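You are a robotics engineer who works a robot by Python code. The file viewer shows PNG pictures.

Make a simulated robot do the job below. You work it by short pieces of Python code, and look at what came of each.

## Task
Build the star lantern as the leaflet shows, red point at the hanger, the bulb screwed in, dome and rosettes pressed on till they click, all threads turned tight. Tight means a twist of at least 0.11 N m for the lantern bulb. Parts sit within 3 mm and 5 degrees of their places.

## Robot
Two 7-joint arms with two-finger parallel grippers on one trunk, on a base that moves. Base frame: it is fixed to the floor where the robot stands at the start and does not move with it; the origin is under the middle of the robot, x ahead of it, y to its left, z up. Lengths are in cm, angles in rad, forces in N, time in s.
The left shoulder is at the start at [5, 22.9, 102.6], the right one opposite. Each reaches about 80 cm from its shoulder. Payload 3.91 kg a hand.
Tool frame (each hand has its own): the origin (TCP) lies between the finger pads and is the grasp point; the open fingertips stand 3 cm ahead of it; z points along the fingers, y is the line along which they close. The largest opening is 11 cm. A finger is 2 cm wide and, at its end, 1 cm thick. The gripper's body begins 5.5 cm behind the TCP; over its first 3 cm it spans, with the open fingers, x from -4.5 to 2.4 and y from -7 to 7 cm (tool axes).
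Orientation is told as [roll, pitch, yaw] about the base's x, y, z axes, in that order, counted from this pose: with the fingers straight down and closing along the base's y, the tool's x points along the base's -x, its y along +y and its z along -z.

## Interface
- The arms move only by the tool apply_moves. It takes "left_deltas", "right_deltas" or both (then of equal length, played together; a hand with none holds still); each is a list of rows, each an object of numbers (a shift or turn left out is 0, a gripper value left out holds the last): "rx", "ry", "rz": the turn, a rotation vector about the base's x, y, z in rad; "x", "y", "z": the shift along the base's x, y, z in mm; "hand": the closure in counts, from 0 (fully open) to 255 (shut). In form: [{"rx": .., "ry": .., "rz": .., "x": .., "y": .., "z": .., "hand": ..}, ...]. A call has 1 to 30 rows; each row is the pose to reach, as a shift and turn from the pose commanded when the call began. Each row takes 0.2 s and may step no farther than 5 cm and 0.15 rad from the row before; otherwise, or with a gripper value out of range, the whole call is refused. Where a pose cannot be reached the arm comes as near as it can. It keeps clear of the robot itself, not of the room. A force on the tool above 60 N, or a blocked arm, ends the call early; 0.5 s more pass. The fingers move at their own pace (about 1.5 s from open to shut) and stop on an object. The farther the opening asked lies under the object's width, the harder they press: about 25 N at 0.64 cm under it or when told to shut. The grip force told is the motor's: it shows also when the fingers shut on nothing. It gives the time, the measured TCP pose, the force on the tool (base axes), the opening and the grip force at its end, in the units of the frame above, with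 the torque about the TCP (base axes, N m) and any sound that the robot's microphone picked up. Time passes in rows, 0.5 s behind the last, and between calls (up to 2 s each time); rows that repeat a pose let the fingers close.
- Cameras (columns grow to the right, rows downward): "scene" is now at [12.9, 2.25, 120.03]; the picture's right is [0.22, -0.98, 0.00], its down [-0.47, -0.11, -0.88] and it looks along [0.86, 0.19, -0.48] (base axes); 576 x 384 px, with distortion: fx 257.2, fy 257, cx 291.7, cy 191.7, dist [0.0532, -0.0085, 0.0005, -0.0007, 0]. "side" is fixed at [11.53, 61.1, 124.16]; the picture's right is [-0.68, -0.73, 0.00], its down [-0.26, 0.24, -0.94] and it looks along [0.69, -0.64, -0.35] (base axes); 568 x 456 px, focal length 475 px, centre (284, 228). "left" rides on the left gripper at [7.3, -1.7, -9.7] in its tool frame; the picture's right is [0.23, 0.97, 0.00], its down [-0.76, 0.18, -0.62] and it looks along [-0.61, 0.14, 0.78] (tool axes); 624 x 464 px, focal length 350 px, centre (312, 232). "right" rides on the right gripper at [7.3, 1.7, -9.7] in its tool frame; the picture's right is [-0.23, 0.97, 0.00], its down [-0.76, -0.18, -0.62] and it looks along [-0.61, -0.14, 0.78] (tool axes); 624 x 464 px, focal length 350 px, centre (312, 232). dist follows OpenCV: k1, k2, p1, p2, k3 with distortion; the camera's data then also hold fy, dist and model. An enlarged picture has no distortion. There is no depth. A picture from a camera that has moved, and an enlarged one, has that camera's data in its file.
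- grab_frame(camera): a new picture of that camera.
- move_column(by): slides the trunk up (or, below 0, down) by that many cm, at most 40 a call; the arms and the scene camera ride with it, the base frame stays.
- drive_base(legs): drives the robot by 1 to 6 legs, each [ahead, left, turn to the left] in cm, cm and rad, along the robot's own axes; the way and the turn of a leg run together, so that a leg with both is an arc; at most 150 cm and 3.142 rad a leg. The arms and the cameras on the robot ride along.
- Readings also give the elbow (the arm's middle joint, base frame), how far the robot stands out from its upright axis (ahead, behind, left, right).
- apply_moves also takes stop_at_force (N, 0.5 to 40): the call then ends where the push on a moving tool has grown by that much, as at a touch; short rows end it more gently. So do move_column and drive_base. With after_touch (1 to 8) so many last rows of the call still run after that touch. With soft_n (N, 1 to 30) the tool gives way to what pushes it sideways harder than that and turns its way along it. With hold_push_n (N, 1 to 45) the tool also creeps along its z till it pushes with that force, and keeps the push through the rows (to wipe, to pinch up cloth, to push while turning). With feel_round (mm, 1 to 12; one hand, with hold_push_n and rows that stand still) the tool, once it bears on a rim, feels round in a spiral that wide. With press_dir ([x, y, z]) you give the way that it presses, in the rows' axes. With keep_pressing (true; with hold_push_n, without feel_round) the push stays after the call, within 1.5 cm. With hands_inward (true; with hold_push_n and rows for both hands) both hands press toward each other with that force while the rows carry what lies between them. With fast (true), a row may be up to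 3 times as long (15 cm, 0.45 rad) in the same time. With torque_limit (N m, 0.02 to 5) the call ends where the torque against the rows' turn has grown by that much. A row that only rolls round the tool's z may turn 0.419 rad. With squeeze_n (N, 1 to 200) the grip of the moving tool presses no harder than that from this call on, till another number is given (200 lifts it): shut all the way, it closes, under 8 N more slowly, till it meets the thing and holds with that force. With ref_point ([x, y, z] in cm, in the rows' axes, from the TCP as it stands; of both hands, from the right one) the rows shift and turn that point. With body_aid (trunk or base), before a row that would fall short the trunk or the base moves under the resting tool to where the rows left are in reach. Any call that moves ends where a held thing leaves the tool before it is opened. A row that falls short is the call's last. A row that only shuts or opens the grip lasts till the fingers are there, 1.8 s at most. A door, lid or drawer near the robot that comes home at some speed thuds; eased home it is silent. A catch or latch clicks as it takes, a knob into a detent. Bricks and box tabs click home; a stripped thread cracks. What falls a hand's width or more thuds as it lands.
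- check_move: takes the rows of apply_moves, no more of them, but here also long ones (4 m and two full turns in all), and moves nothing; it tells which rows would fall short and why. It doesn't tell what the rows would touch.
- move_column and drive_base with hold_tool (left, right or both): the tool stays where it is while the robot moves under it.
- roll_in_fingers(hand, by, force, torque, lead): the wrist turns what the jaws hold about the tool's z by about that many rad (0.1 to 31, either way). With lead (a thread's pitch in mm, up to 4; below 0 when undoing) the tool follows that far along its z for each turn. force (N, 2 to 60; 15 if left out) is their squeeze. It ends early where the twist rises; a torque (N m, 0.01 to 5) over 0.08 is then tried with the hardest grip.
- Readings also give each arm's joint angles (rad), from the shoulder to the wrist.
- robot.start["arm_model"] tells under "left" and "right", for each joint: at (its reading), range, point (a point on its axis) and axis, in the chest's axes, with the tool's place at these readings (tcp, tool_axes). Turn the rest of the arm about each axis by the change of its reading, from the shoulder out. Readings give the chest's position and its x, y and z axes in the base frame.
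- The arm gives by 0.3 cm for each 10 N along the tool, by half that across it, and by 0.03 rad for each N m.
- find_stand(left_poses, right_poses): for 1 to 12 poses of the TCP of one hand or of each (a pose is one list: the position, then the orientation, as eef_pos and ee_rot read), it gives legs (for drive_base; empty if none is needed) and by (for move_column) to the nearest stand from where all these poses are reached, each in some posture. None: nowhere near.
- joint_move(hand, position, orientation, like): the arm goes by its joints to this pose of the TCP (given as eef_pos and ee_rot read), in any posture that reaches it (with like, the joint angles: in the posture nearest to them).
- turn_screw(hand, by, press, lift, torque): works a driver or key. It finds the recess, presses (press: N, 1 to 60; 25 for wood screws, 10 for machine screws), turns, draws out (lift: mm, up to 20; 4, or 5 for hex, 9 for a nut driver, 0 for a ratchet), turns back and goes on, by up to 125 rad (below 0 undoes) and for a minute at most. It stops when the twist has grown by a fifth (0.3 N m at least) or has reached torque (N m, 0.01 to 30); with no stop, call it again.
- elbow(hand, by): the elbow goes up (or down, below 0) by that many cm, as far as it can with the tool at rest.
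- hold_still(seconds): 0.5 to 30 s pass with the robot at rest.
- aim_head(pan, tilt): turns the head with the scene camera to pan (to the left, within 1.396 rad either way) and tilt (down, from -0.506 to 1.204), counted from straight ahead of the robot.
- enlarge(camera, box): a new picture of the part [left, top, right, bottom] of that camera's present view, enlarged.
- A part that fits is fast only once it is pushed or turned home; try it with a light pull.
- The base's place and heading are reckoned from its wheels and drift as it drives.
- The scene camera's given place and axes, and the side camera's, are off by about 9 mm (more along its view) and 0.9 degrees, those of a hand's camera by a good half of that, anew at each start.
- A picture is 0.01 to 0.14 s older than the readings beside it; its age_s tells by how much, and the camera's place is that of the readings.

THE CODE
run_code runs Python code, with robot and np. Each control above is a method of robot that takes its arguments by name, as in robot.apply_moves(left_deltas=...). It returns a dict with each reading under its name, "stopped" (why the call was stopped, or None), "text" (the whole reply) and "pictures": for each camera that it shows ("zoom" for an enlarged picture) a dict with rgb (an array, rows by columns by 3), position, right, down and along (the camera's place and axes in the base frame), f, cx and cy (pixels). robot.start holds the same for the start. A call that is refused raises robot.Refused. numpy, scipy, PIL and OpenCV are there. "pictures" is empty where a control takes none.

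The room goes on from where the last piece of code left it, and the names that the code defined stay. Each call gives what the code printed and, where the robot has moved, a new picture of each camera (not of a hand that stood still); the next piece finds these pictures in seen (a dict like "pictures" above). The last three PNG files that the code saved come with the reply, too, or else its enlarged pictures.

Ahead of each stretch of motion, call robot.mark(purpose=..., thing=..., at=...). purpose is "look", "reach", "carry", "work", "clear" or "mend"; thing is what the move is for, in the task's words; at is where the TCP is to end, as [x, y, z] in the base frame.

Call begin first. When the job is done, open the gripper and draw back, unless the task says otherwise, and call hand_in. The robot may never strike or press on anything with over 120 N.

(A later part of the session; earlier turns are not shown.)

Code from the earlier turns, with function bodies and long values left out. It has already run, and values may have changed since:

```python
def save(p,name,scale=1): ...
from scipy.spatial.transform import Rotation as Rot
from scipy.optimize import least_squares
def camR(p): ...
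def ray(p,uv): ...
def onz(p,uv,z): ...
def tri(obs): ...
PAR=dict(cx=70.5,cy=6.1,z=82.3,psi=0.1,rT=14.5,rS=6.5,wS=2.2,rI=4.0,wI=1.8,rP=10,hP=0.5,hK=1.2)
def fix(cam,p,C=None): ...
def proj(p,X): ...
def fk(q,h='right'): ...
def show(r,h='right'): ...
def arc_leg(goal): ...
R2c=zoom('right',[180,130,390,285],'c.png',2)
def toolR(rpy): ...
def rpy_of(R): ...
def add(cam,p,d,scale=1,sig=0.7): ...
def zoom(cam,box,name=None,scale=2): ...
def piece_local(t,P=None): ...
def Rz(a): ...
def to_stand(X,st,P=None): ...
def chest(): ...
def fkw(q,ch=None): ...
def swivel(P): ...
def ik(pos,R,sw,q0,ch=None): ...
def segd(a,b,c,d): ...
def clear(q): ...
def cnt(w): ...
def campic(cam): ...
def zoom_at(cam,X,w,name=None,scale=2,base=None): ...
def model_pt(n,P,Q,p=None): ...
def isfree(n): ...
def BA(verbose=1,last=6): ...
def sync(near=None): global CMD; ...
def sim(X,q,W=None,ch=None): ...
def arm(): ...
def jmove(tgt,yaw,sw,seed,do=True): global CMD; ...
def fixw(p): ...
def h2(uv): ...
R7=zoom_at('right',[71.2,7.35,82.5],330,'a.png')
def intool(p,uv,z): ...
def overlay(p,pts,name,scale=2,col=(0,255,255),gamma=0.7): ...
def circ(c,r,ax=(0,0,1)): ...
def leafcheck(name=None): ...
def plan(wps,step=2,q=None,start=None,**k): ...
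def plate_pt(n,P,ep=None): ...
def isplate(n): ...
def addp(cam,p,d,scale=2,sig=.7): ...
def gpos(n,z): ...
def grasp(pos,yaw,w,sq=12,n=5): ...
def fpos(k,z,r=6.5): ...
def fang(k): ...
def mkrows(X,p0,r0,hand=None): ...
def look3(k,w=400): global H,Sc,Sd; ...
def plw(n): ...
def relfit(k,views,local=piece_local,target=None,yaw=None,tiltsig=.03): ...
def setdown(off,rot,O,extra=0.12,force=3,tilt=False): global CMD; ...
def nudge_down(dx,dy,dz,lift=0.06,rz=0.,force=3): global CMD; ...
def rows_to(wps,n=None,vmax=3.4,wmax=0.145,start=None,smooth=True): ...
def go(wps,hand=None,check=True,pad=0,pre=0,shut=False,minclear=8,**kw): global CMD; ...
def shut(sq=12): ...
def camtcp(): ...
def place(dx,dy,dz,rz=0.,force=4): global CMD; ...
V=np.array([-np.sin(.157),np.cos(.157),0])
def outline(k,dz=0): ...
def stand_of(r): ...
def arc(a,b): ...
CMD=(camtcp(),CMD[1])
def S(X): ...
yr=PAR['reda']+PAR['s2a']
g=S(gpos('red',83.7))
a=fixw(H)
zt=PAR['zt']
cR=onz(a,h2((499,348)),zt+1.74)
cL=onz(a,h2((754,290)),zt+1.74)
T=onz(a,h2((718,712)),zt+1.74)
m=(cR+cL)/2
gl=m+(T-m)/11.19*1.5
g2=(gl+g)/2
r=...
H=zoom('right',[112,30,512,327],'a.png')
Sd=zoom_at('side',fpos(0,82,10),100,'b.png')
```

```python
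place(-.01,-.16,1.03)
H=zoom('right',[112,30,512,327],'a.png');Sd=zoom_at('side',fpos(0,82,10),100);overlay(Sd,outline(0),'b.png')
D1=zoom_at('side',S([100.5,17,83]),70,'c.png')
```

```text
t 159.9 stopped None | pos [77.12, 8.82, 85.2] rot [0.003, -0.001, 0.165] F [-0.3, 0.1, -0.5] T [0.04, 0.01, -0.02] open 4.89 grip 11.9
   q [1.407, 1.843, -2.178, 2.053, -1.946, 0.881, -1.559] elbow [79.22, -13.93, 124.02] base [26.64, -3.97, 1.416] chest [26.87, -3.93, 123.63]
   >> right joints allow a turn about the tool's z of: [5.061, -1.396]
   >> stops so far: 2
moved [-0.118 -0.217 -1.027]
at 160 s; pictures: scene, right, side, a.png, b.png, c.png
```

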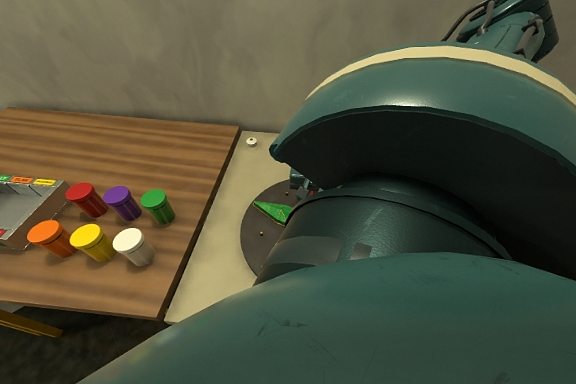

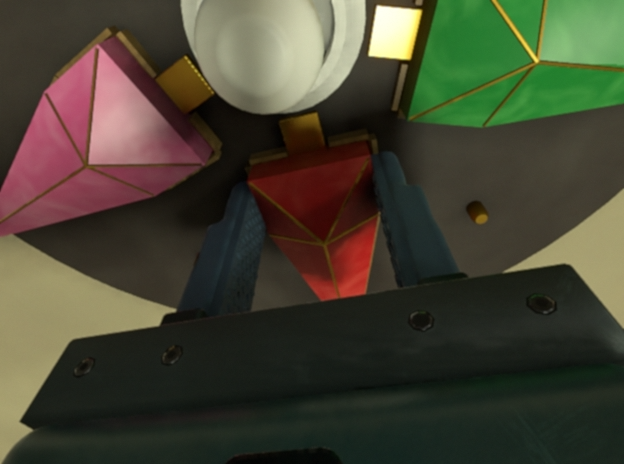

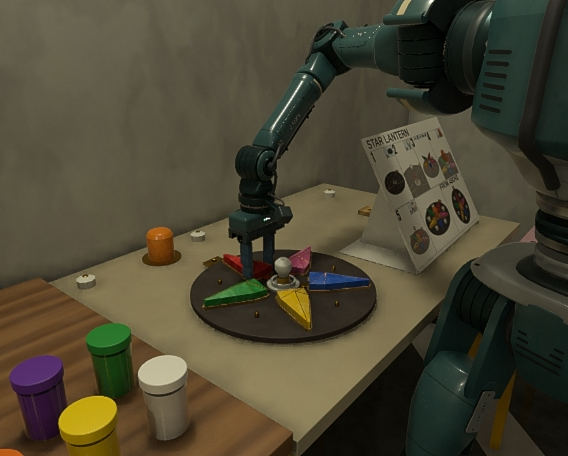

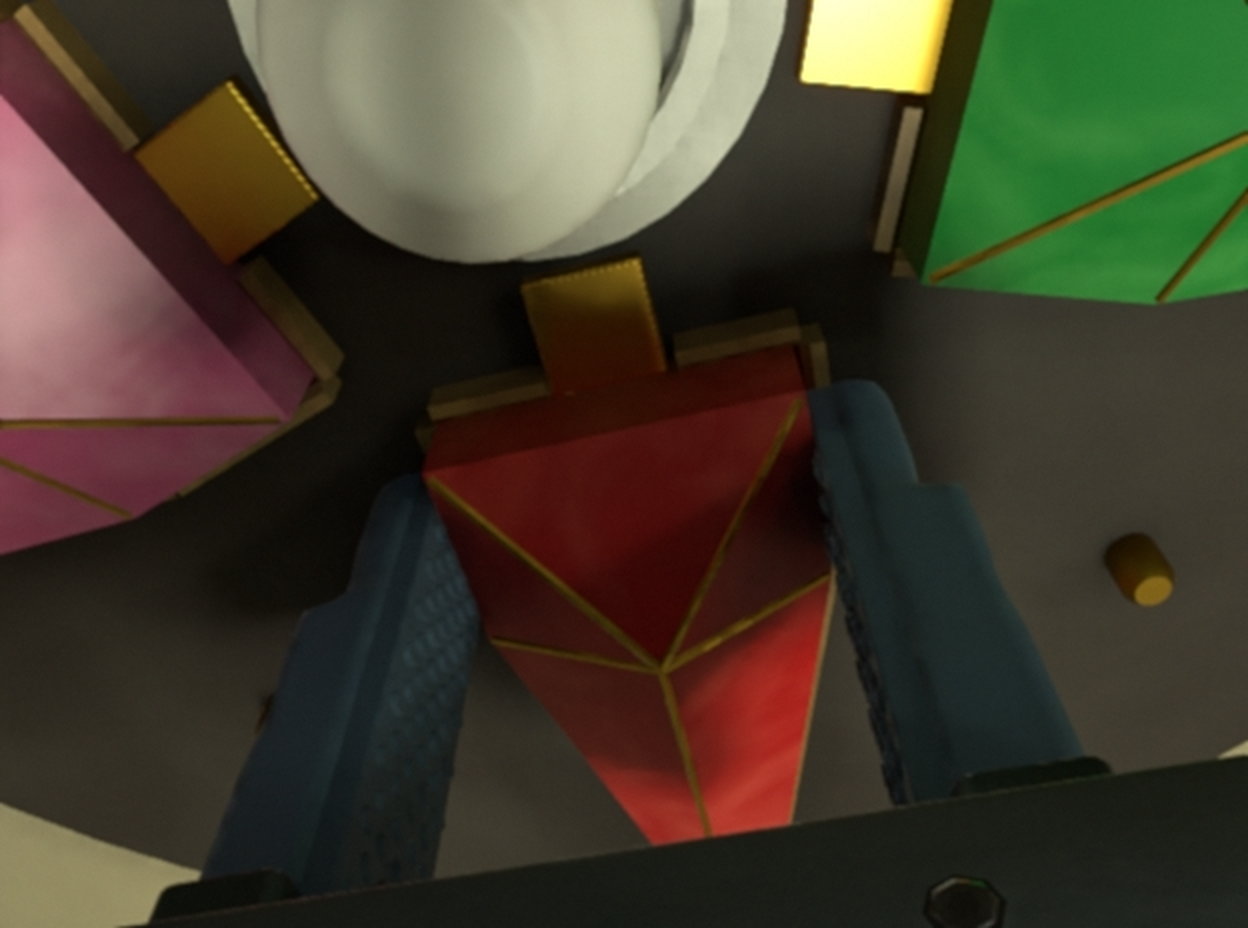

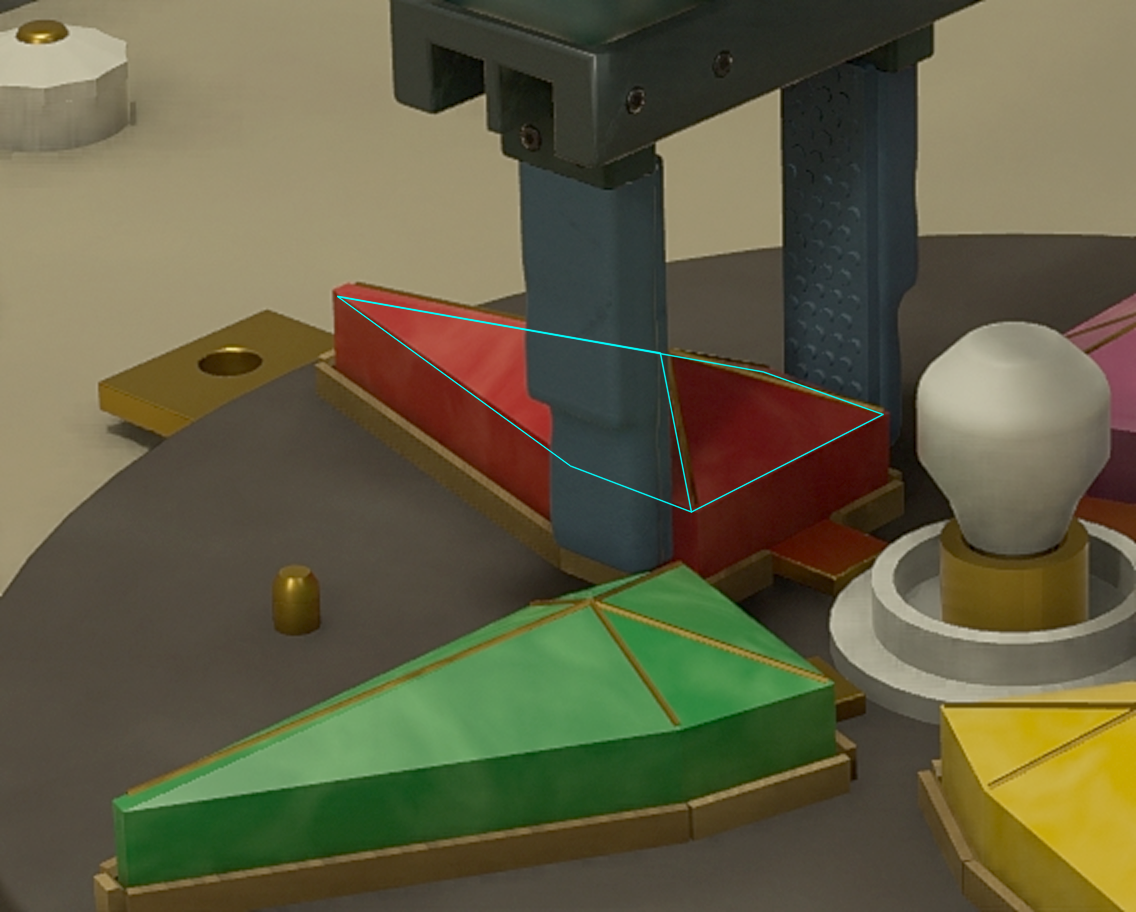

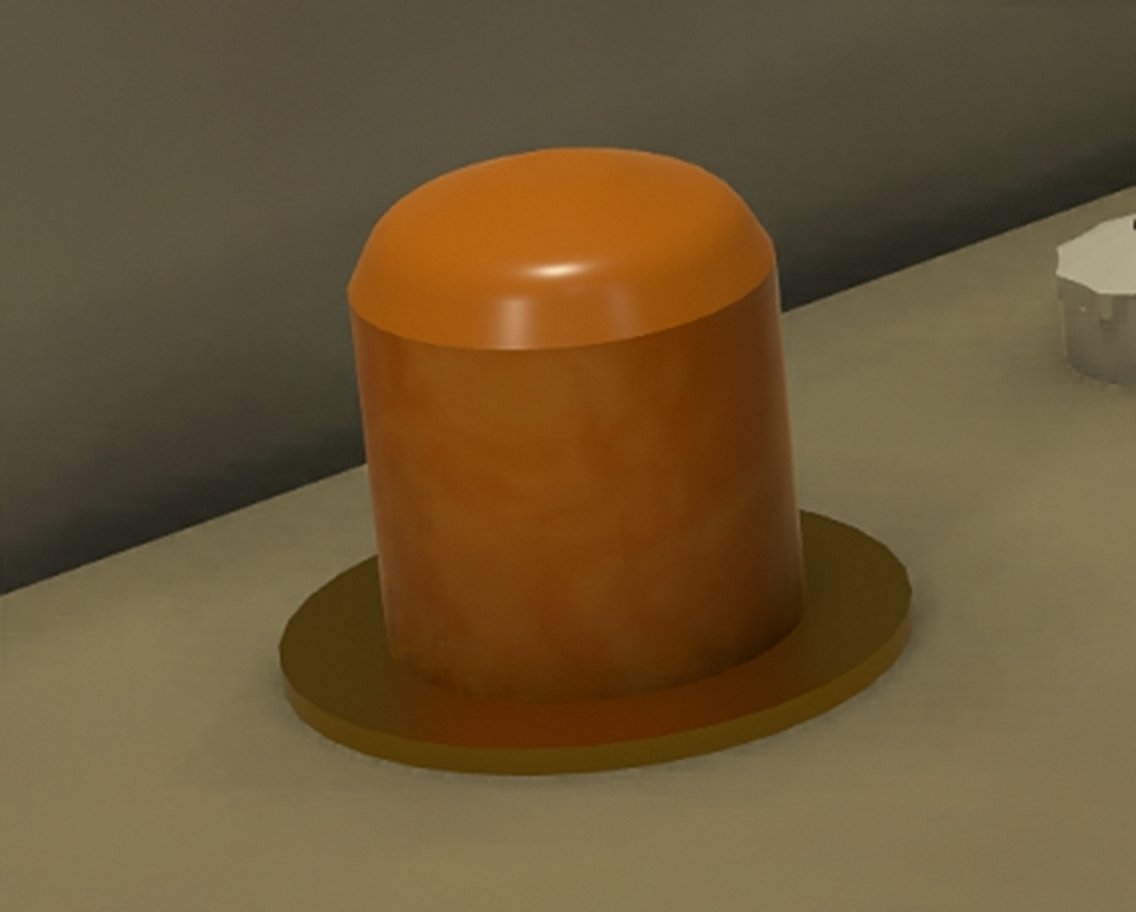

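```python
def circfit(items,c0,circles,fixed=()):
    """items: (pic, circle name, picks); circles: name->(r,z)"""
    names=list(circles);rays=[(n,[ray(fixw(p),h2(uv)) for uv in pk]) for p,n,pk in items]
    x0=np.r_[c0[:2],np.ravel([circles[n] for n in names])]
    def f(x):
        out=[]
        for n,rs in rays:
            r_,z=x[2+2*names.index(n):4+2*names.index(n)]
            for o,d in rs:
                X=o+d*(z-o[2])/d[2];e=X[:2]-x[:2];u=e/np.linalg.norm(e);t=np.array([-u[1],u[0],0]);nn=np.cross(d,t);nn/=np.linalg.norm(nn)
                out.append((np.linalg.norm(e)-r_)*abs(nn[:2]@u)/.03)
        for i,n in enumerate(names):
            out.append((x[2+2*i]-x0[2+2*i])/(.01 if n+'r' in fixed else 2));out.append((x[3+2*i]-x0[3+2*i])/(.01 if n+'z' in fixed else 2))
        return np.array(out)
    s=least_squares(f,x0,loss='soft_l1');print('c',s.x[:2],{n:s.x[2+2*i:4+2*i].round(2).tolist() for i,n in enumerate(names)},'rms mm %.2f'%(.3*np.sqrt((s.fun**2).mean())));return s.x
x=circfit([(D1,'ft',[(279,655),(300,695),(400,736),(530,748),(700,728),(830,679),(900,622),(912,595),(880,545),(810,513),(320,587)]),(D1,'ct',[(350,305),(420,341),(510,350),(640,335),(740,298),(775,260)]),(D1,'fb',[(530,775),(400,763),(700,754),(830,705),(290,705),(908,637)]),
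(R2c,'ft',[(378,497),(400,447),(485,416),(560,441),(601,510),(585,558),(392,543)]),(R2c,'ct',[(397,590),(420,550),(472,533),(525,553),(550,598)])],S([100.5,17,0]),dict(ft=(4.2,80.35),ct=(2.8,86),fb=(4.2,79.95)))
DOME=x[:2].copy()
x=circfit([(Sd,'rt',[(872,578),(900,617),(1010,643),(1120,621),(900,545)]),(Sd,'ri',[(895,578),(920,607),(1010,630),(1100,612),(1133,578)]),(Sd,'ft',[(831,622),(860,665),(930,694),(850,582)]),
(R7,'rt',[(495,385),(618,261),(741,385),(618,510),(530,298),(706,299)]),(R7,'ri',[(513,388),(618,282),(722,388),(618,495)]),(R7,'ft',[(460,368),(775,368),(618,208),(618,529)])],fpos(0,0,0),dict(rt=(2.2,82.6),ri=(1.9,82.6),ft=(2.9,81.9)))
x=circfit([(R7,'rt',[(495,385),(618,261),(741,385),(618,510),(530,298),(706,299)]),(R7,'ri',[(513,388),(618,282),(722,388),(618,495)]),(R7,'ft',[(460,368),(775,368),(618,208),(618,529)])],fpos(0,0,0),dict(rt=(2.2,82.6),ri=(1.9,82.6),ft=(2.9,81.8)),fixed=('ftz',))
```

```text
c [100.513  17.857] {'ft': [4.28, 80.26], 'ct': [2.78, 85.45], 'fb': [4.29, 79.88]} rms mm 0.33
c [70.892  7.801] {'rt': [2.39, 82.34], 'ri': [2.03, 82.45], 'ft': [3.06, 81.67]} rms mm 0.60
c [70.965  7.903] {'rt': [2.38, 82.53], 'ri': [2.02, 82.59], 'ft': [3.11, 81.8]} rms mm 0.06
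at 160 s; pictures: none, as the robot has not moved
```

```python
robot.mark(purpose='clear',thing='red point',at=(CMD[0]+[0,0,6]).tolist())
r=robot.apply_moves(right_deltas=[dict(hand=cnt(6.2))]);show(r)
gd=np.r_[DOME,85.15];robot.mark(purpose='reach',thing='dome',at=gd.tolist())
p=CMD[0]
r=go([([p[0],p[1],90],.164),([88,13,93],.1),(gd+[-1,-.4,7.5],0.05),(gd+[0,0,5.7],0.05)],hand=[cnt(6.2)]*3+[cnt(7.4)]);arm();print(camtcp(),CMD)
H=zoom('right',[112,0,512,297],'a.png');Sd=zoom_at('side',fpos(0,82,2),200);overlay(Sd,sum([outline(k) for k in range(5)],[]),'b.png')
def domec(c,z0): return [circ([c[0],c[1],z0+.38],4.28),circ([c[0],c[1],z0+5.55],2.78)]
overlay(H,domec(DOME,79.92),'a.png')
```

```text
t 160.4 stopped None | pos [77.11, 8.81, 85.2] rot [0.003, -0.001, 0.165] F [0.6, -0.3, -1.3] T [-0.01, 0.0, 0.0] open 6.21 grip 0.0
   q [1.407, 1.843, -2.178, 2.053, -1.948, 0.881, -1.557] elbow [79.22, -13.93, 124.02] base [26.63, -3.97, 1.416] chest [26.87, -3.93, 123.63]
   >> left_mean force: [0.16, -0.05, -0.16]
   >> right_mean force: [0.16, -0.31, 0.3]
   >> right joints allow a turn about the tool's z of: [5.061, -1.396]
   >> stops so far: 2
rows 12 sim clear [17.4 14.8 23.9] end q [ 1.45  1.45 -1.99  0.96 -1.25  1.13 -2.33]
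t 163.3 stopped None | pos [100.57, 17.81, 90.78] rot [0.001, -0.001, 0.05] F [-0.4, 0.4, 0.7] T [-0.01, 0.0, -0.02] open 7.41 grip 0.1
   q [1.379, 1.447, -1.909, 0.958, -1.265, 1.129, -2.332] elbow [81.28, -1.82, 121.92] base [26.63, -3.97, 1.416] chest [26.88, -3.92, 123.62]
   >> right joints allow a turn about the tool's z of: [5.236, -0.524]
   >> stops so far: 2
swivel 1.10 clear [20.4 22.1 43. ]
[100.574  17.773  90.756] (array([100.513,  17.857,  90.85 ]), array([0.  , 0.  , 0.05]))
at 163 s; pictures: scene, right, side, b.png, a.png
```

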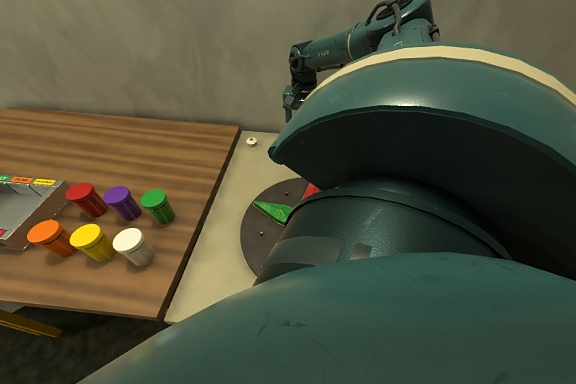

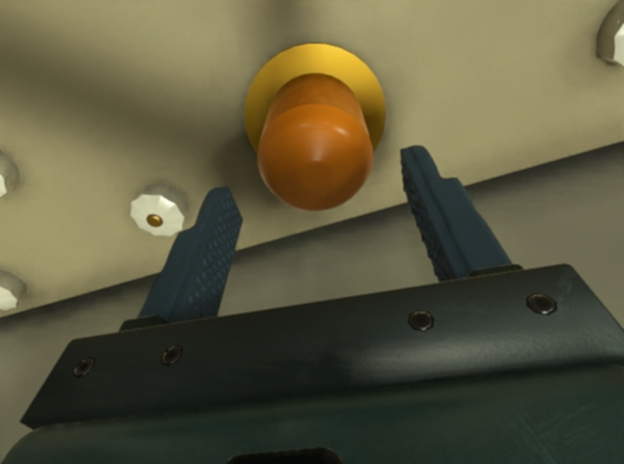

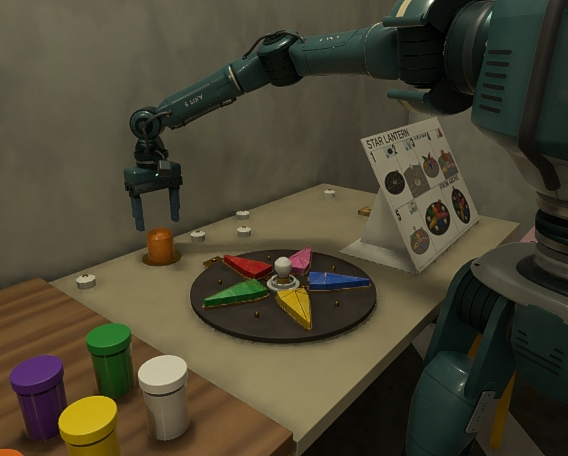

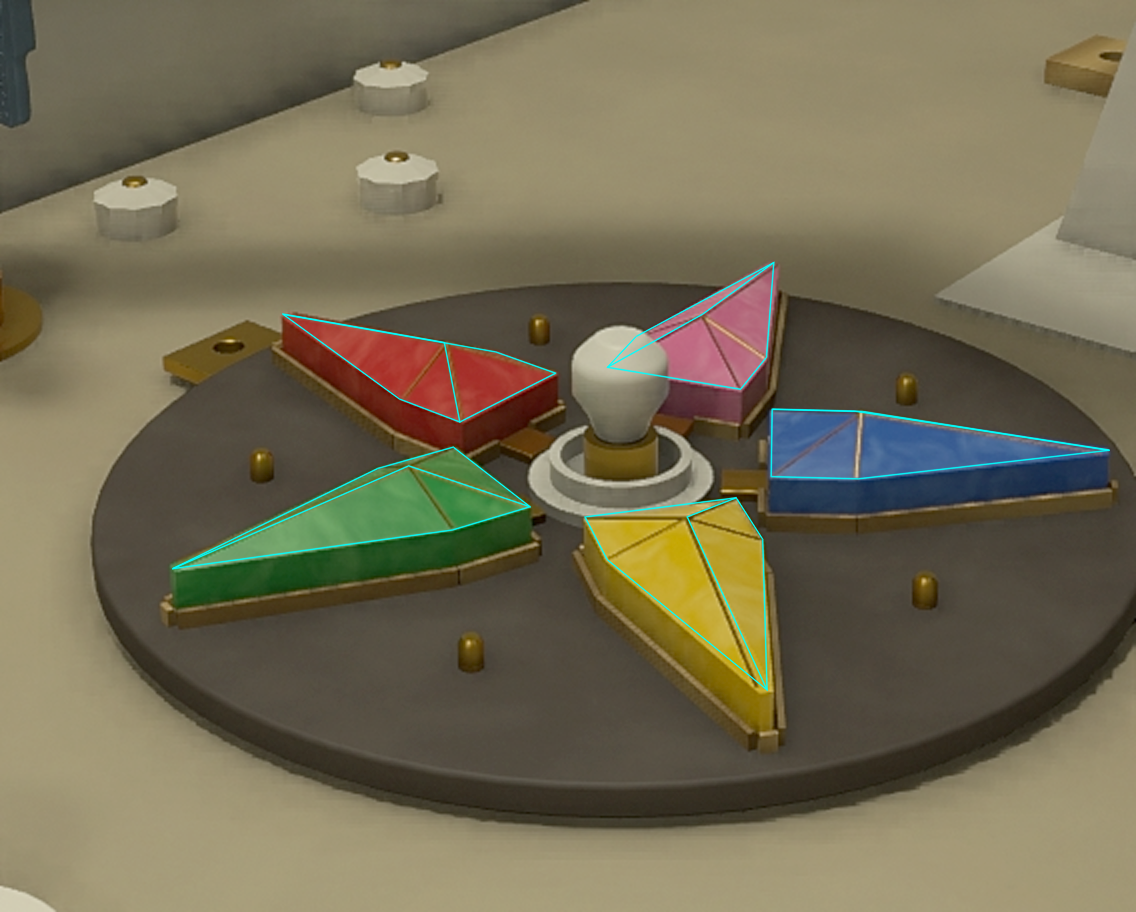

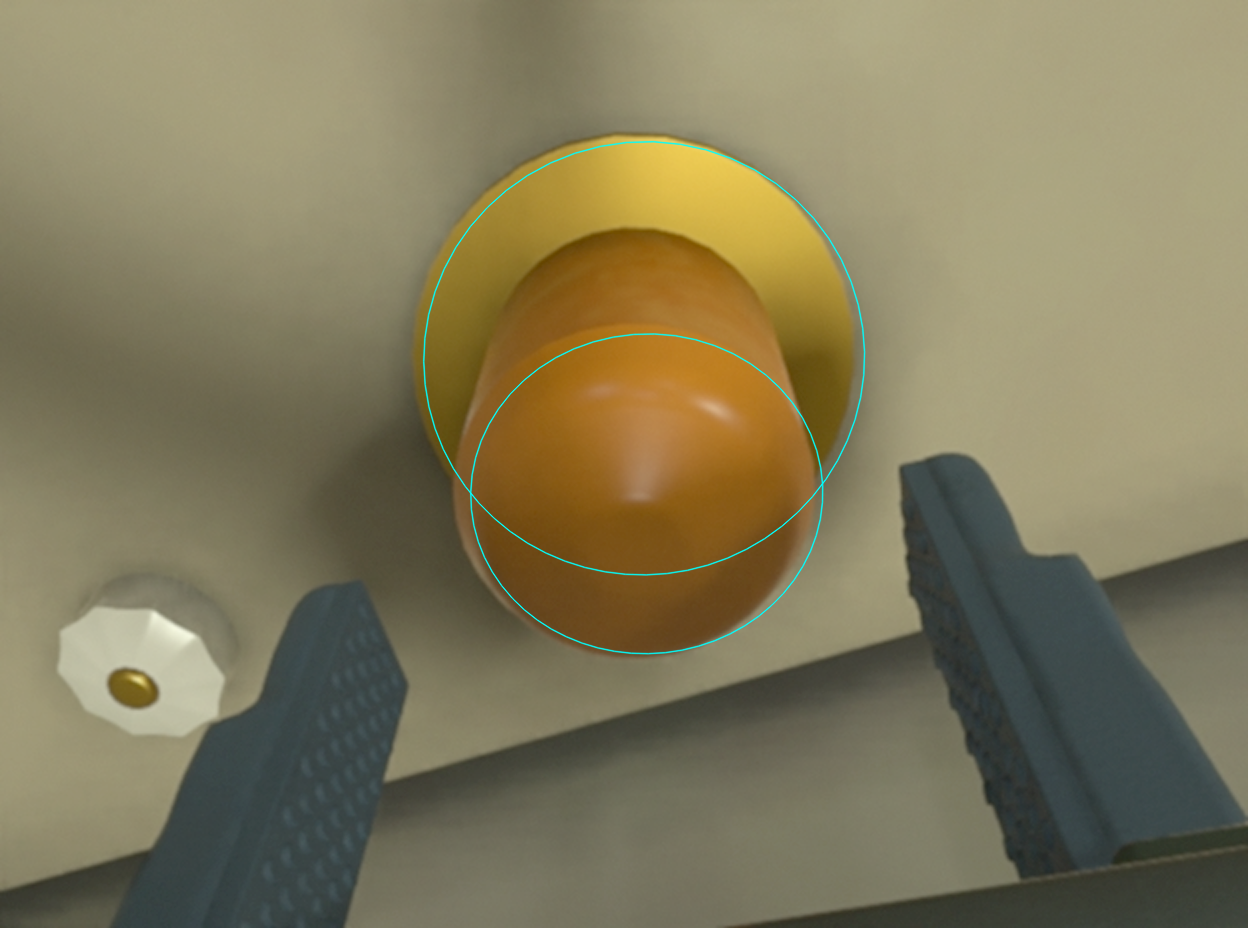

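```python
x=circfit([(H,'ft',[(414,350),(636,134),(854,345),(480,197),(790,198),(440,460),(830,445)])],DOME,dict(ft=(4.28,80.3)),fixed=('ftz',))
add('right',H,{'rb.R':(133,688)},2,1);print('rb local',onz(fixw(H),h2((133,688)),PAR['zt']+PAR['hR']),S([PAR['rbx'],PAR['rby'],0]))
gd=np.r_[x[0]-.03,x[1]+.12,85.15]
r=go([(gd,0.05)],hand=cnt(7.0),n=6,shut=True,squeeze_n=200);print(camtcp());assert 5.2<r['right_opening']<5.8
HD=zoom('right',[132,50,492,318],'c.png')
Cc=fpos(0,0,0);robot.mark(purpose='carry',thing='dome',at=(Cc+[0,0,87]).tolist())
r=go([(gd+[0,0,4],.05),([88,13.5,94],0.),(Cc+[2,1,94.2],0.),(Cc+[0,0.1,93],0.)]);arm();leafcheck();print(camtcp(),CMD)
H=zoom('right',[62,0,562,372],'a.png');Sd=zoom_at('side',Cc+[0,0,87],110,'b.png')
```

```text
c [100.354  17.68 ] {'ft': [4.26, 80.3]} rms mm 0.18
rb local [104.564   5.756  81.968] [104.669   5.859   0.   ]
rows 6 sim clear [20.5 22.1 42.9] end q [ 1.21  1.34 -1.95  0.83 -1.09  0.99 -2.41]
t 165.7 stopped None | pos [100.37, 17.78, 85.21] rot [0.001, -0.001, 0.05] F [0.9, 0.0, -0.7] T [0.02, 0.0, 0.02] open 5.61 grip 25.1
   q [1.248, 1.326, -2.021, 0.822, -1.049, 0.979, -2.424] elbow [80.67, 1.43, 119.8] base [26.63, -3.97, 1.416] chest [26.87, -3.93, 123.67]
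   >> right joints allow a turn about the tool's z of: [5.411, -0.524]
   >> stops so far: 2
[100.374  17.736  85.067]
rows 14 sim clear [17.5 15.  22.7] end q [ 1.42  2.02 -1.99  2.4  -1.95  1.16 -1.27]
t 168.9 stopped None | pos [70.54, 8.11, 92.97] rot [0.0, 0.001, 0.001] F [-0.6, 0.1, -0.2] T [0.02, -0.06, 0.0] open 5.61 grip 25.0
   q [1.422, 2.012, -1.99, 2.403, -1.955, 1.161, -1.267] elbow [77.03, -18.34, 124.65] base [26.63, -3.97, 1.416] chest [26.88, -3.93, 123.62]
   >> right joints allow a turn about the tool's z of: [4.538, -1.745]
   >> stops so far: 2
swivel 1.27 clear [18.  15.  22.8]
leaflet shift px (15 px = 1 cm) [(0, 0, 0.98), (0, 0, 0.96), (0, 0, 0.97)]
[70.492  8.185 93.035] (array([70.632,  7.999, 93.   ]), array([0., 0., 0.]))
at 169 s; pictures: scene, right, side, c.png, a.png, b.png
```

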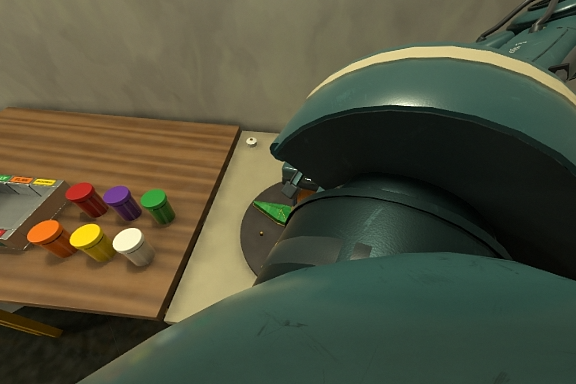

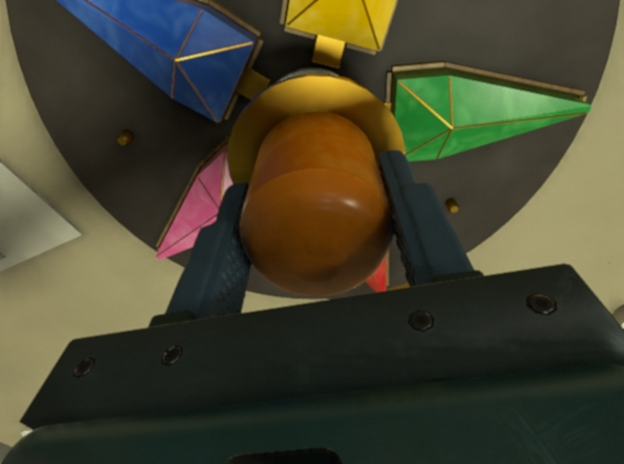

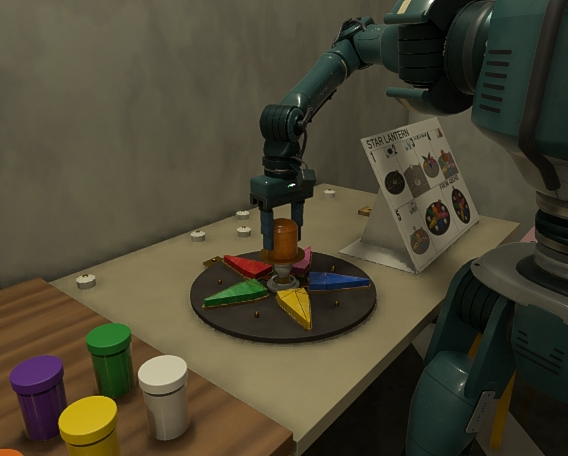

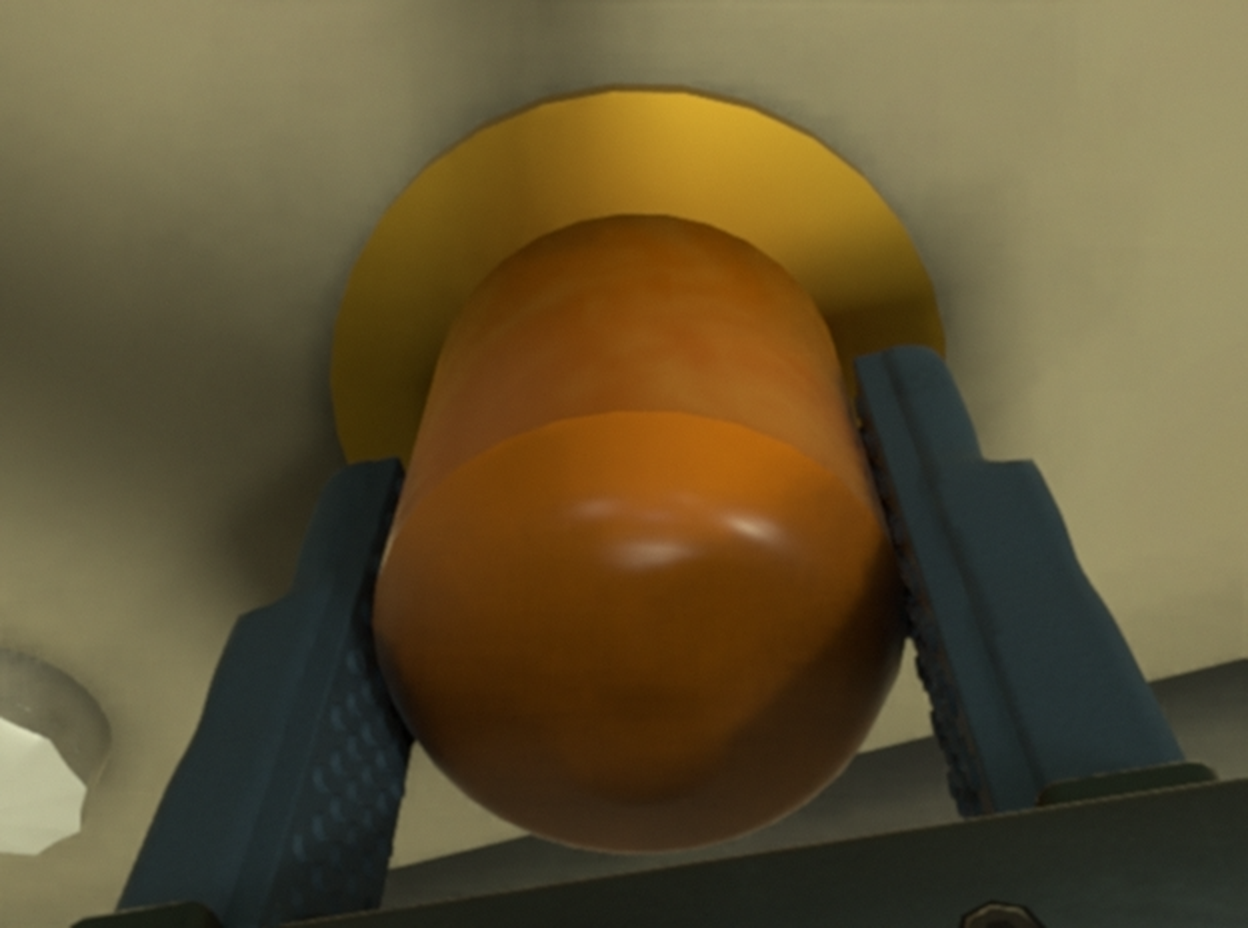

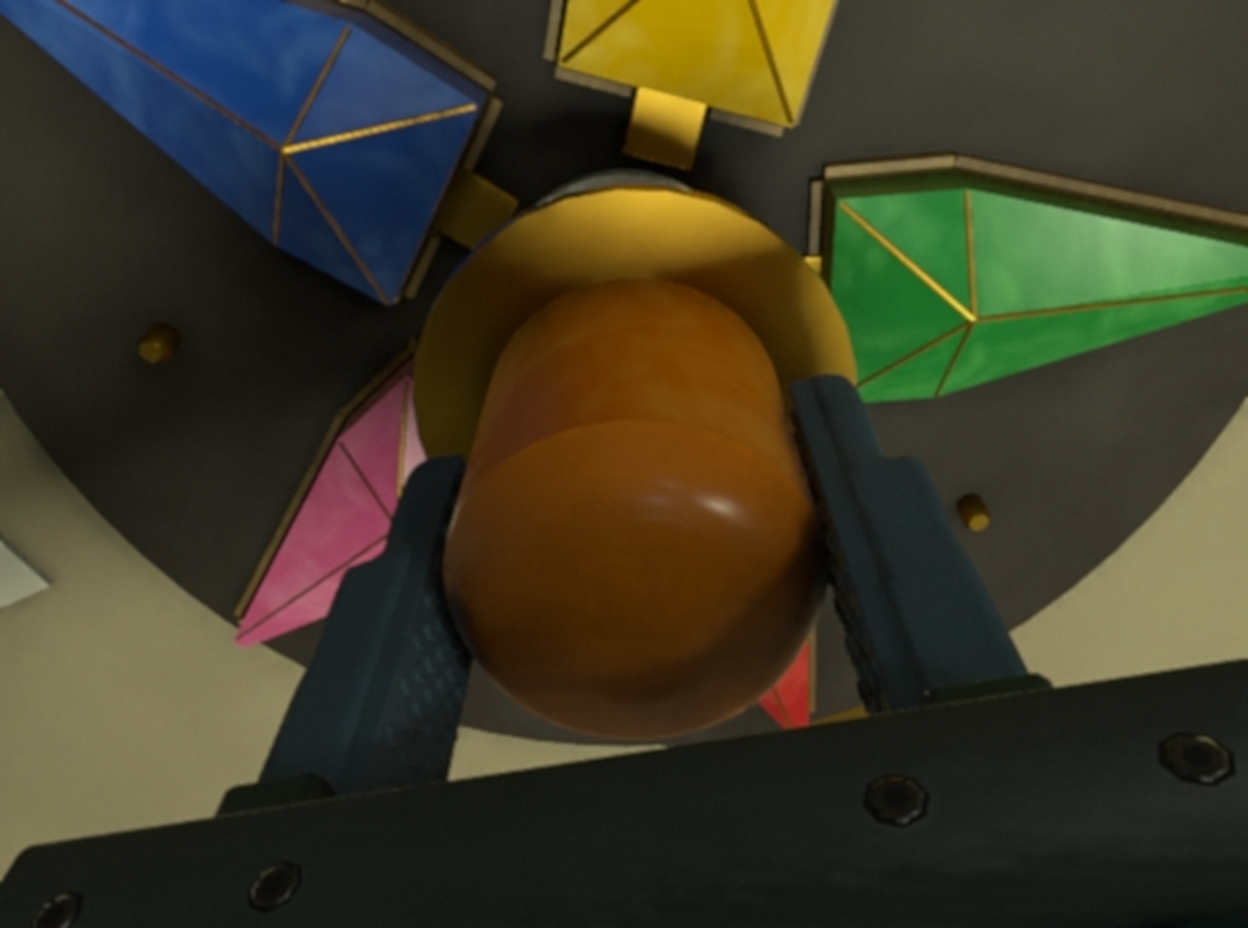

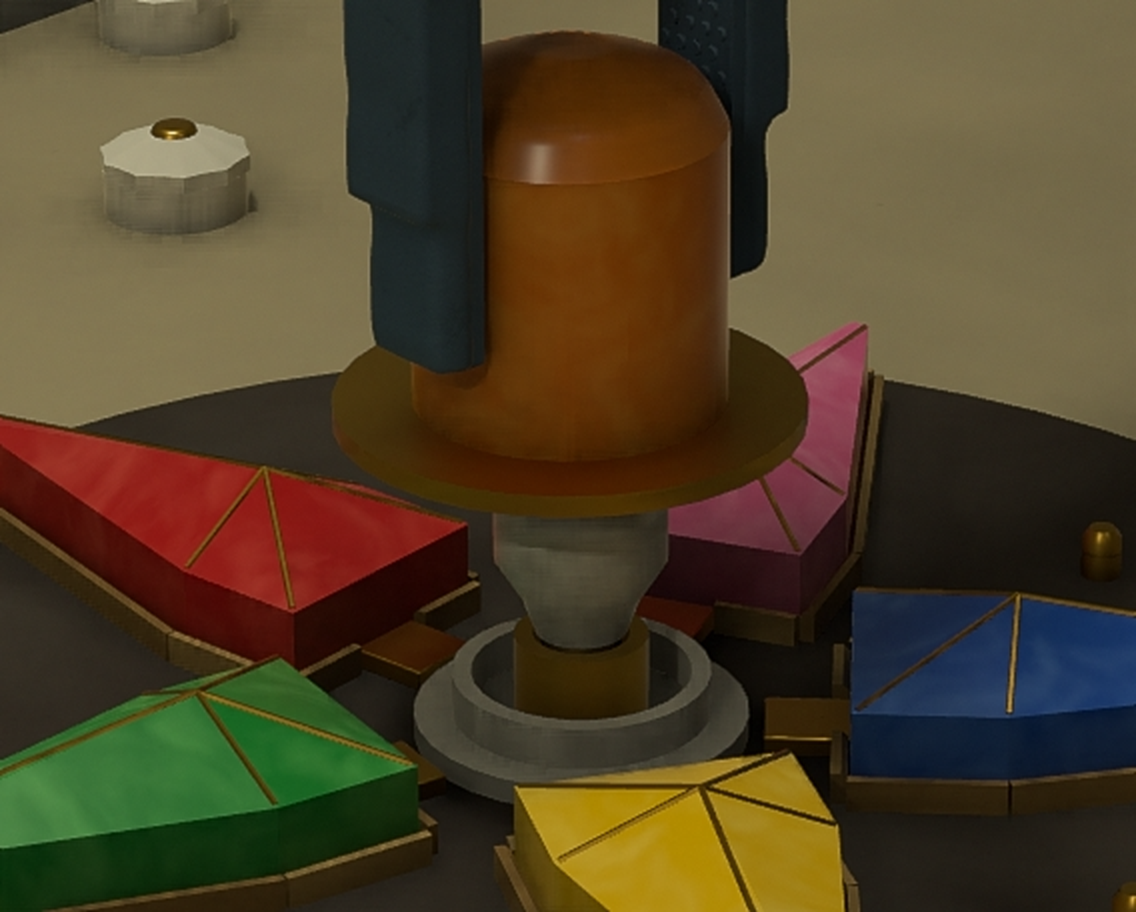

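```python
_plw=plw
def plw(n):
    if n[0]=='A': return fpos(int(n[1]),PAR['z']-.45+PAR['pA'],7.87+PAR['pa'])
    return _plw(n)
def axisfit(O,views,z0,tiltsig=.01,zsig=.15,pts={}):
    """views: (pic, plate picks, [(r,h,picks)...], {h: pick on the axis}); O: where the part's bottom centre belongs"""
    cams=[fixw(v[0]) for v in views]
    def f(x,det=False):
        out=[];R=Rot.from_rotvec([x[3],x[4],0]).as_matrix();c=O+x[:3]
        for i,(v,q) in enumerate(zip(views,cams)):
            e=x[5+6*i:11+6*i]; q2=fix('c',q,{'c':e}); out.append(e/np.array([.15,.15,.15,.003,.003,.003]))
            d=proj(q2,np.array([plw(n) for n in v[1]]))-h2(list(v[1].values())); w=np.array([[2.5 if n[0]=='A' else .9] for n in v[1]]); z=(d/w).ravel(); out.append(z/(1+(z/2.5)**2)**.25)
            ce=[]
            for r_,h_,pk in v[2]:
                for uv in pk:
                    o,dd=ray(q2,h2(uv));o=(o-c)@R;dd=dd@R;s_=(h_-o[2])/dd[2];X=o+dd*s_;u=X[:2]/np.linalg.norm(X[:2]);nn=np.cross(dd,[-u[1],u[0],0]);nn/=np.linalg.norm(nn)
                    ce.append((np.linalg.norm(X[:2])-r_)*abs(nn[:2]@u)*q2['f']/s_)
            for h_,uv in (v[3] if len(v)>3 else {}).items(): ce+=list(proj(q2,c+R[:,2]*h_)-h2(uv))
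            z=np.array(ce)/.9;out.append(z/(1+(z/2.5)**2)**.25)
            if det: print(v[0]['cam'],'plate',dict(zip(v[1],np.linalg.norm(d,axis=1).round(1).tolist())),'part',np.round(ce,1),e[:3])
        out.append(x[3:5]/tiltsig);out.append([(x[2]-z0)/zsig])
        return np.concatenate(out)
    x0=np.zeros(5+6*len(views));x0[2]=z0
    s=least_squares(f,x0,x_scale='jac');f(s.x,True);sd=np.sqrt(np.diag(np.linalg.pinv(s.jac.T@s.jac)))
    print('offset',s.x[:3],'tilt',s.x[3:5],'sd',sd[:5]);return s.x[:3],s.x[3:5]
Od=Cc+[0,0,81.75]
off,tilt=axisfit(Od,[(H,dict(P3=(152,350),P0=(979,520),IL1=(817,172),SL1=(953,164),IR2=(790,135),IL2=(549,70),IR3=(501,94),A3=(286,151),A1=(975,319)),[(4.27,.38,[(414,385),(440,295),(520,218),(635,189),(750,215),(830,290),(856,365)])]),
(Sd,dict(P3=(1102,527),SL0=(167,634),IR0=(478,579),SL1=(285,876),IL1=(435,827),SR3=(1009,783),IR3=(837,779),IR4=(806,617)),[(4.27,.38,[(332,402),(809,402),(570,497),(400,467),(740,468),(374,347),(760,342)]),(2.85,.38,[(570,461),(413,405),(728,402)])])],6.05)
```

```text
right plate {'P3': 1.0, 'P0': 1.2, 'IL1': 2.1, 'SL1': 0.5, 'IR2': 1.6, 'IL2': 0.7, 'IR3': 0.6, 'A3': 2.4, 'A1': 0.7} part [ 0.7  0.4 -0.1 -0.7  0.2  0.3  0.3] [ 0.087  0.047 -0.018]
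side plate {'P3': 0.6, 'SL0': 1.9, 'IR0': 0.5, 'SL1': 1.0, 'IL1': 1.3, 'SR3': 0.2, 'IR3': 0.8, 'IR4': 1.0} part [ 0.5  0.4  0.4 -0.2  0.4 -0.1 -0.1 -0.4  0.  -0.3] [-0.022  0.027  0.056]
offset [-0.146  0.341  6.037] tilt [ 0.001 -0.001] sd [0.027 0.025 0.028 0.005 0.005]
at 169 s; pictures: none, as the robot has not moved
```

```python
r=go([(CMD[0]+[.05,-.21,-1],0.),(CMD[0]+[.05,-.21,-4.95],0.)],n=6);print(camtcp(),CMD)
H=zoom('right',[12,0,612,446],'a.png');Sd=zoom_at('side',Cc+[0,0,84],100,'b.png')
```

```text
rows 6 sim clear [17.7 14.  22.5] end q [ 1.4   1.91 -2.16  2.31 -2.09  1.   -1.19]
t 170.5 stopped None | pos [70.63, 7.66, 88.2] rot [0.0, 0.001, -0.001] F [0.1, -0.4, -0.5] T [-0.01, -0.01, 0.0] open 5.61 grip 24.8
   q [1.403, 1.913, -2.161, 2.313, -2.087, 1.002, -1.189] elbow [78.1, -16.04, 123.85] base [26.63, -3.97, 1.416] chest [26.87, -3.93, 123.6]
   >> right joints allow a turn about the tool's z of: [4.712, -1.92]
   >> stops so far: 2
[70.552  7.655 88.16 ] (array([70.682,  7.789, 88.05 ]), array([0., 0., 0.]))
at 171 s; pictures: scene, right, side, a.png, b.png
```

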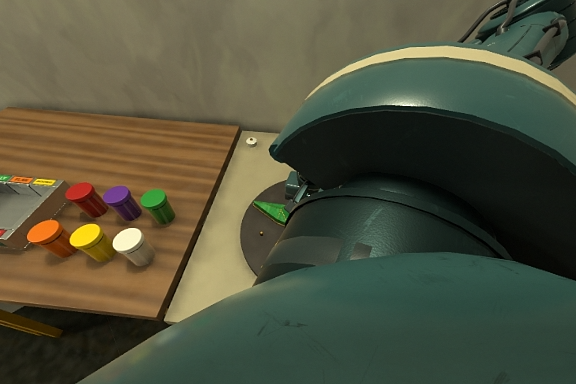

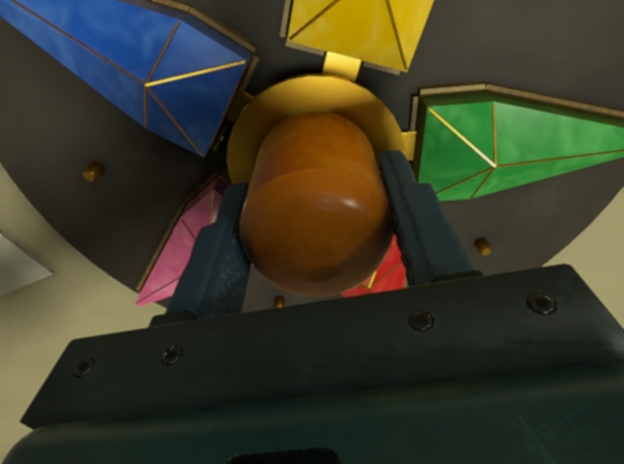

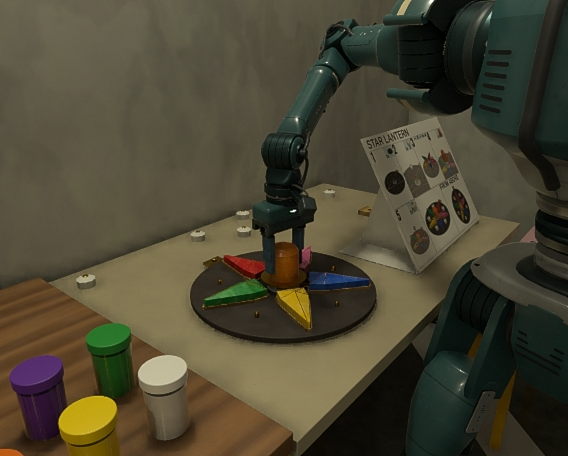

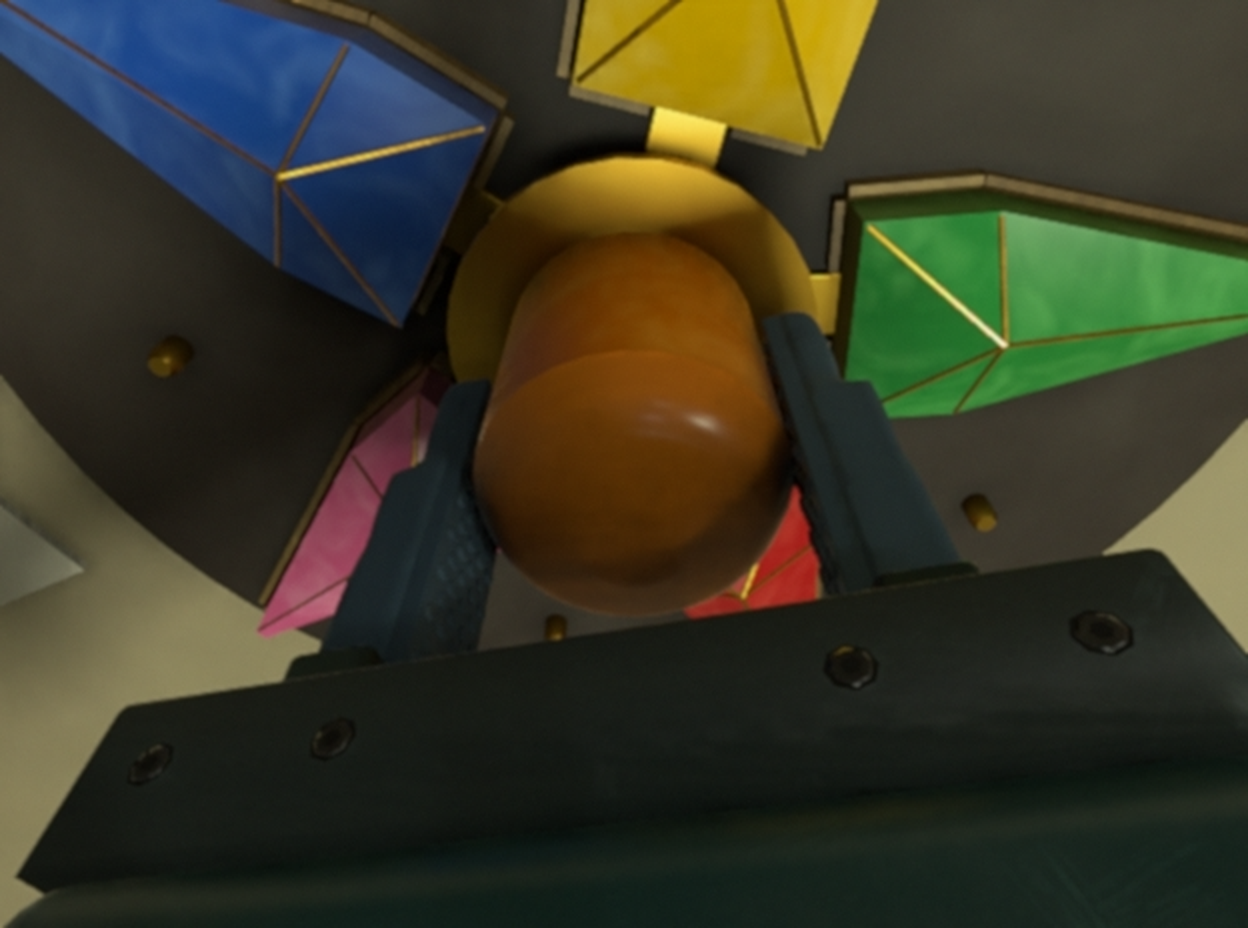

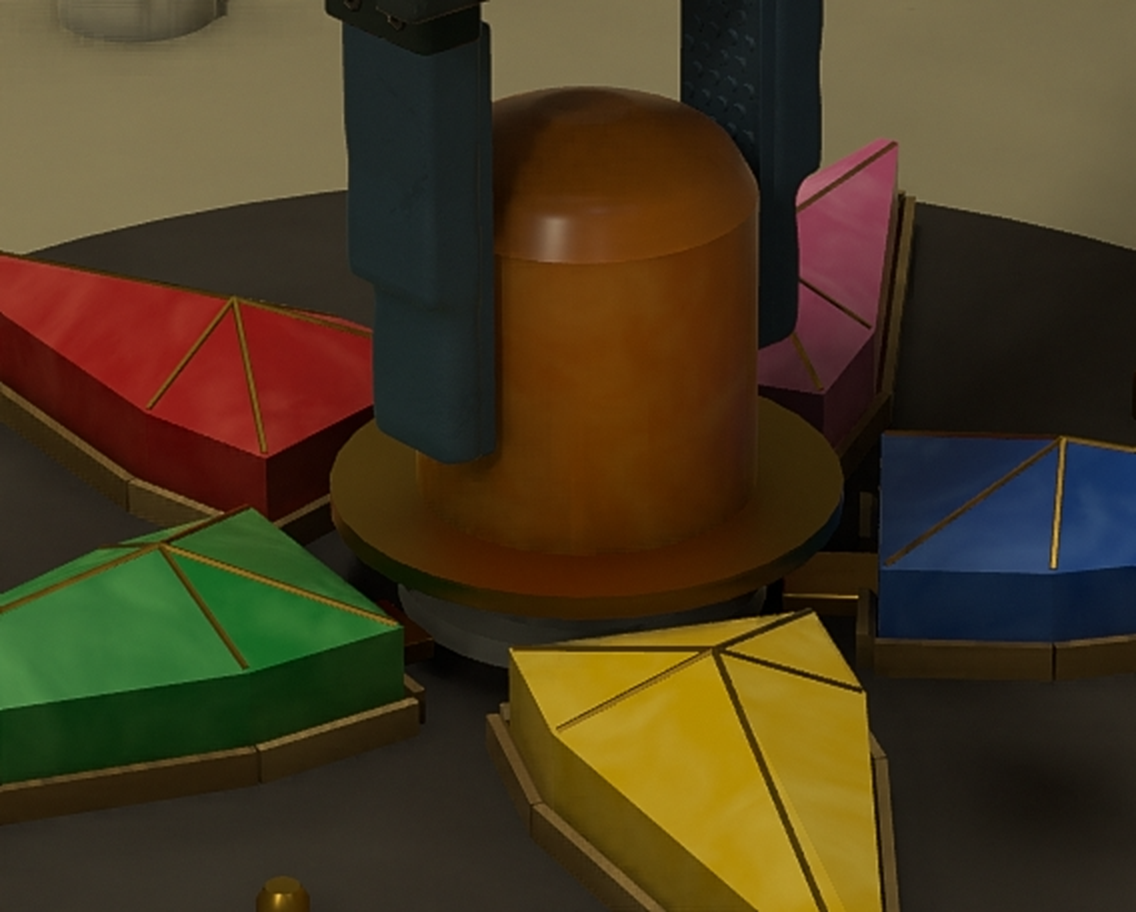

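```python
off,tilt=axisfit(Od,[(H,dict(P3=(160,364),P0=(986,521),IL1=(840,192),SL1=(985,183),IR2=(815,153),IL2=(562,87),IR3=(510,114),SR3=(368,20),A3=(279,177),A1=(1006,346)),[(4.27,.38,[(446,321),(632,158),(816,310),(536,182),(728,180)])]),
(Sd,dict(P1=(283,885),SL0=(129,480),SL1=(258,749),IL1=(422,695),SR3=(1055,645),IR3=(866,641),SR2=(533,805),SL2=(879,758)),[(4.27,.38,[(330,487),(844,487),(587,597),(400,558),(775,559),(373,421),(770,402)]),(2.85,.38,[(587,555)])])],1.2)
```

```text
right plate {'P3': 1.4, 'P0': 1.5, 'IL1': 1.7, 'SL1': 1.1, 'IR2': 1.7, 'IL2': 0.9, 'IR3': 1.5, 'SR3': 0.6, 'A3': 2.8, 'A1': 1.0} part [ 1.  -0.3 -0.2  0.2  0.4] [0.216 0.048 0.015]
side plate {'P1': 0.5, 'SL0': 1.0, 'SL1': 1.5, 'IL1': 0.9, 'SR3': 0.7, 'IR3': 0.7, 'SR2': 2.7, 'SL2': 0.3} part [ 1.6  0.3  0.5 -0.5 -0.2 -0.1 -0.2 -0.1] [-0.05   0.032  0.063]
offset [-0.035 -0.117  1.166] tilt [0.002 0.001] sd [0.028 0.027 0.028 0.005 0.005]
at 171 s; pictures: none, as the robot has not moved
```

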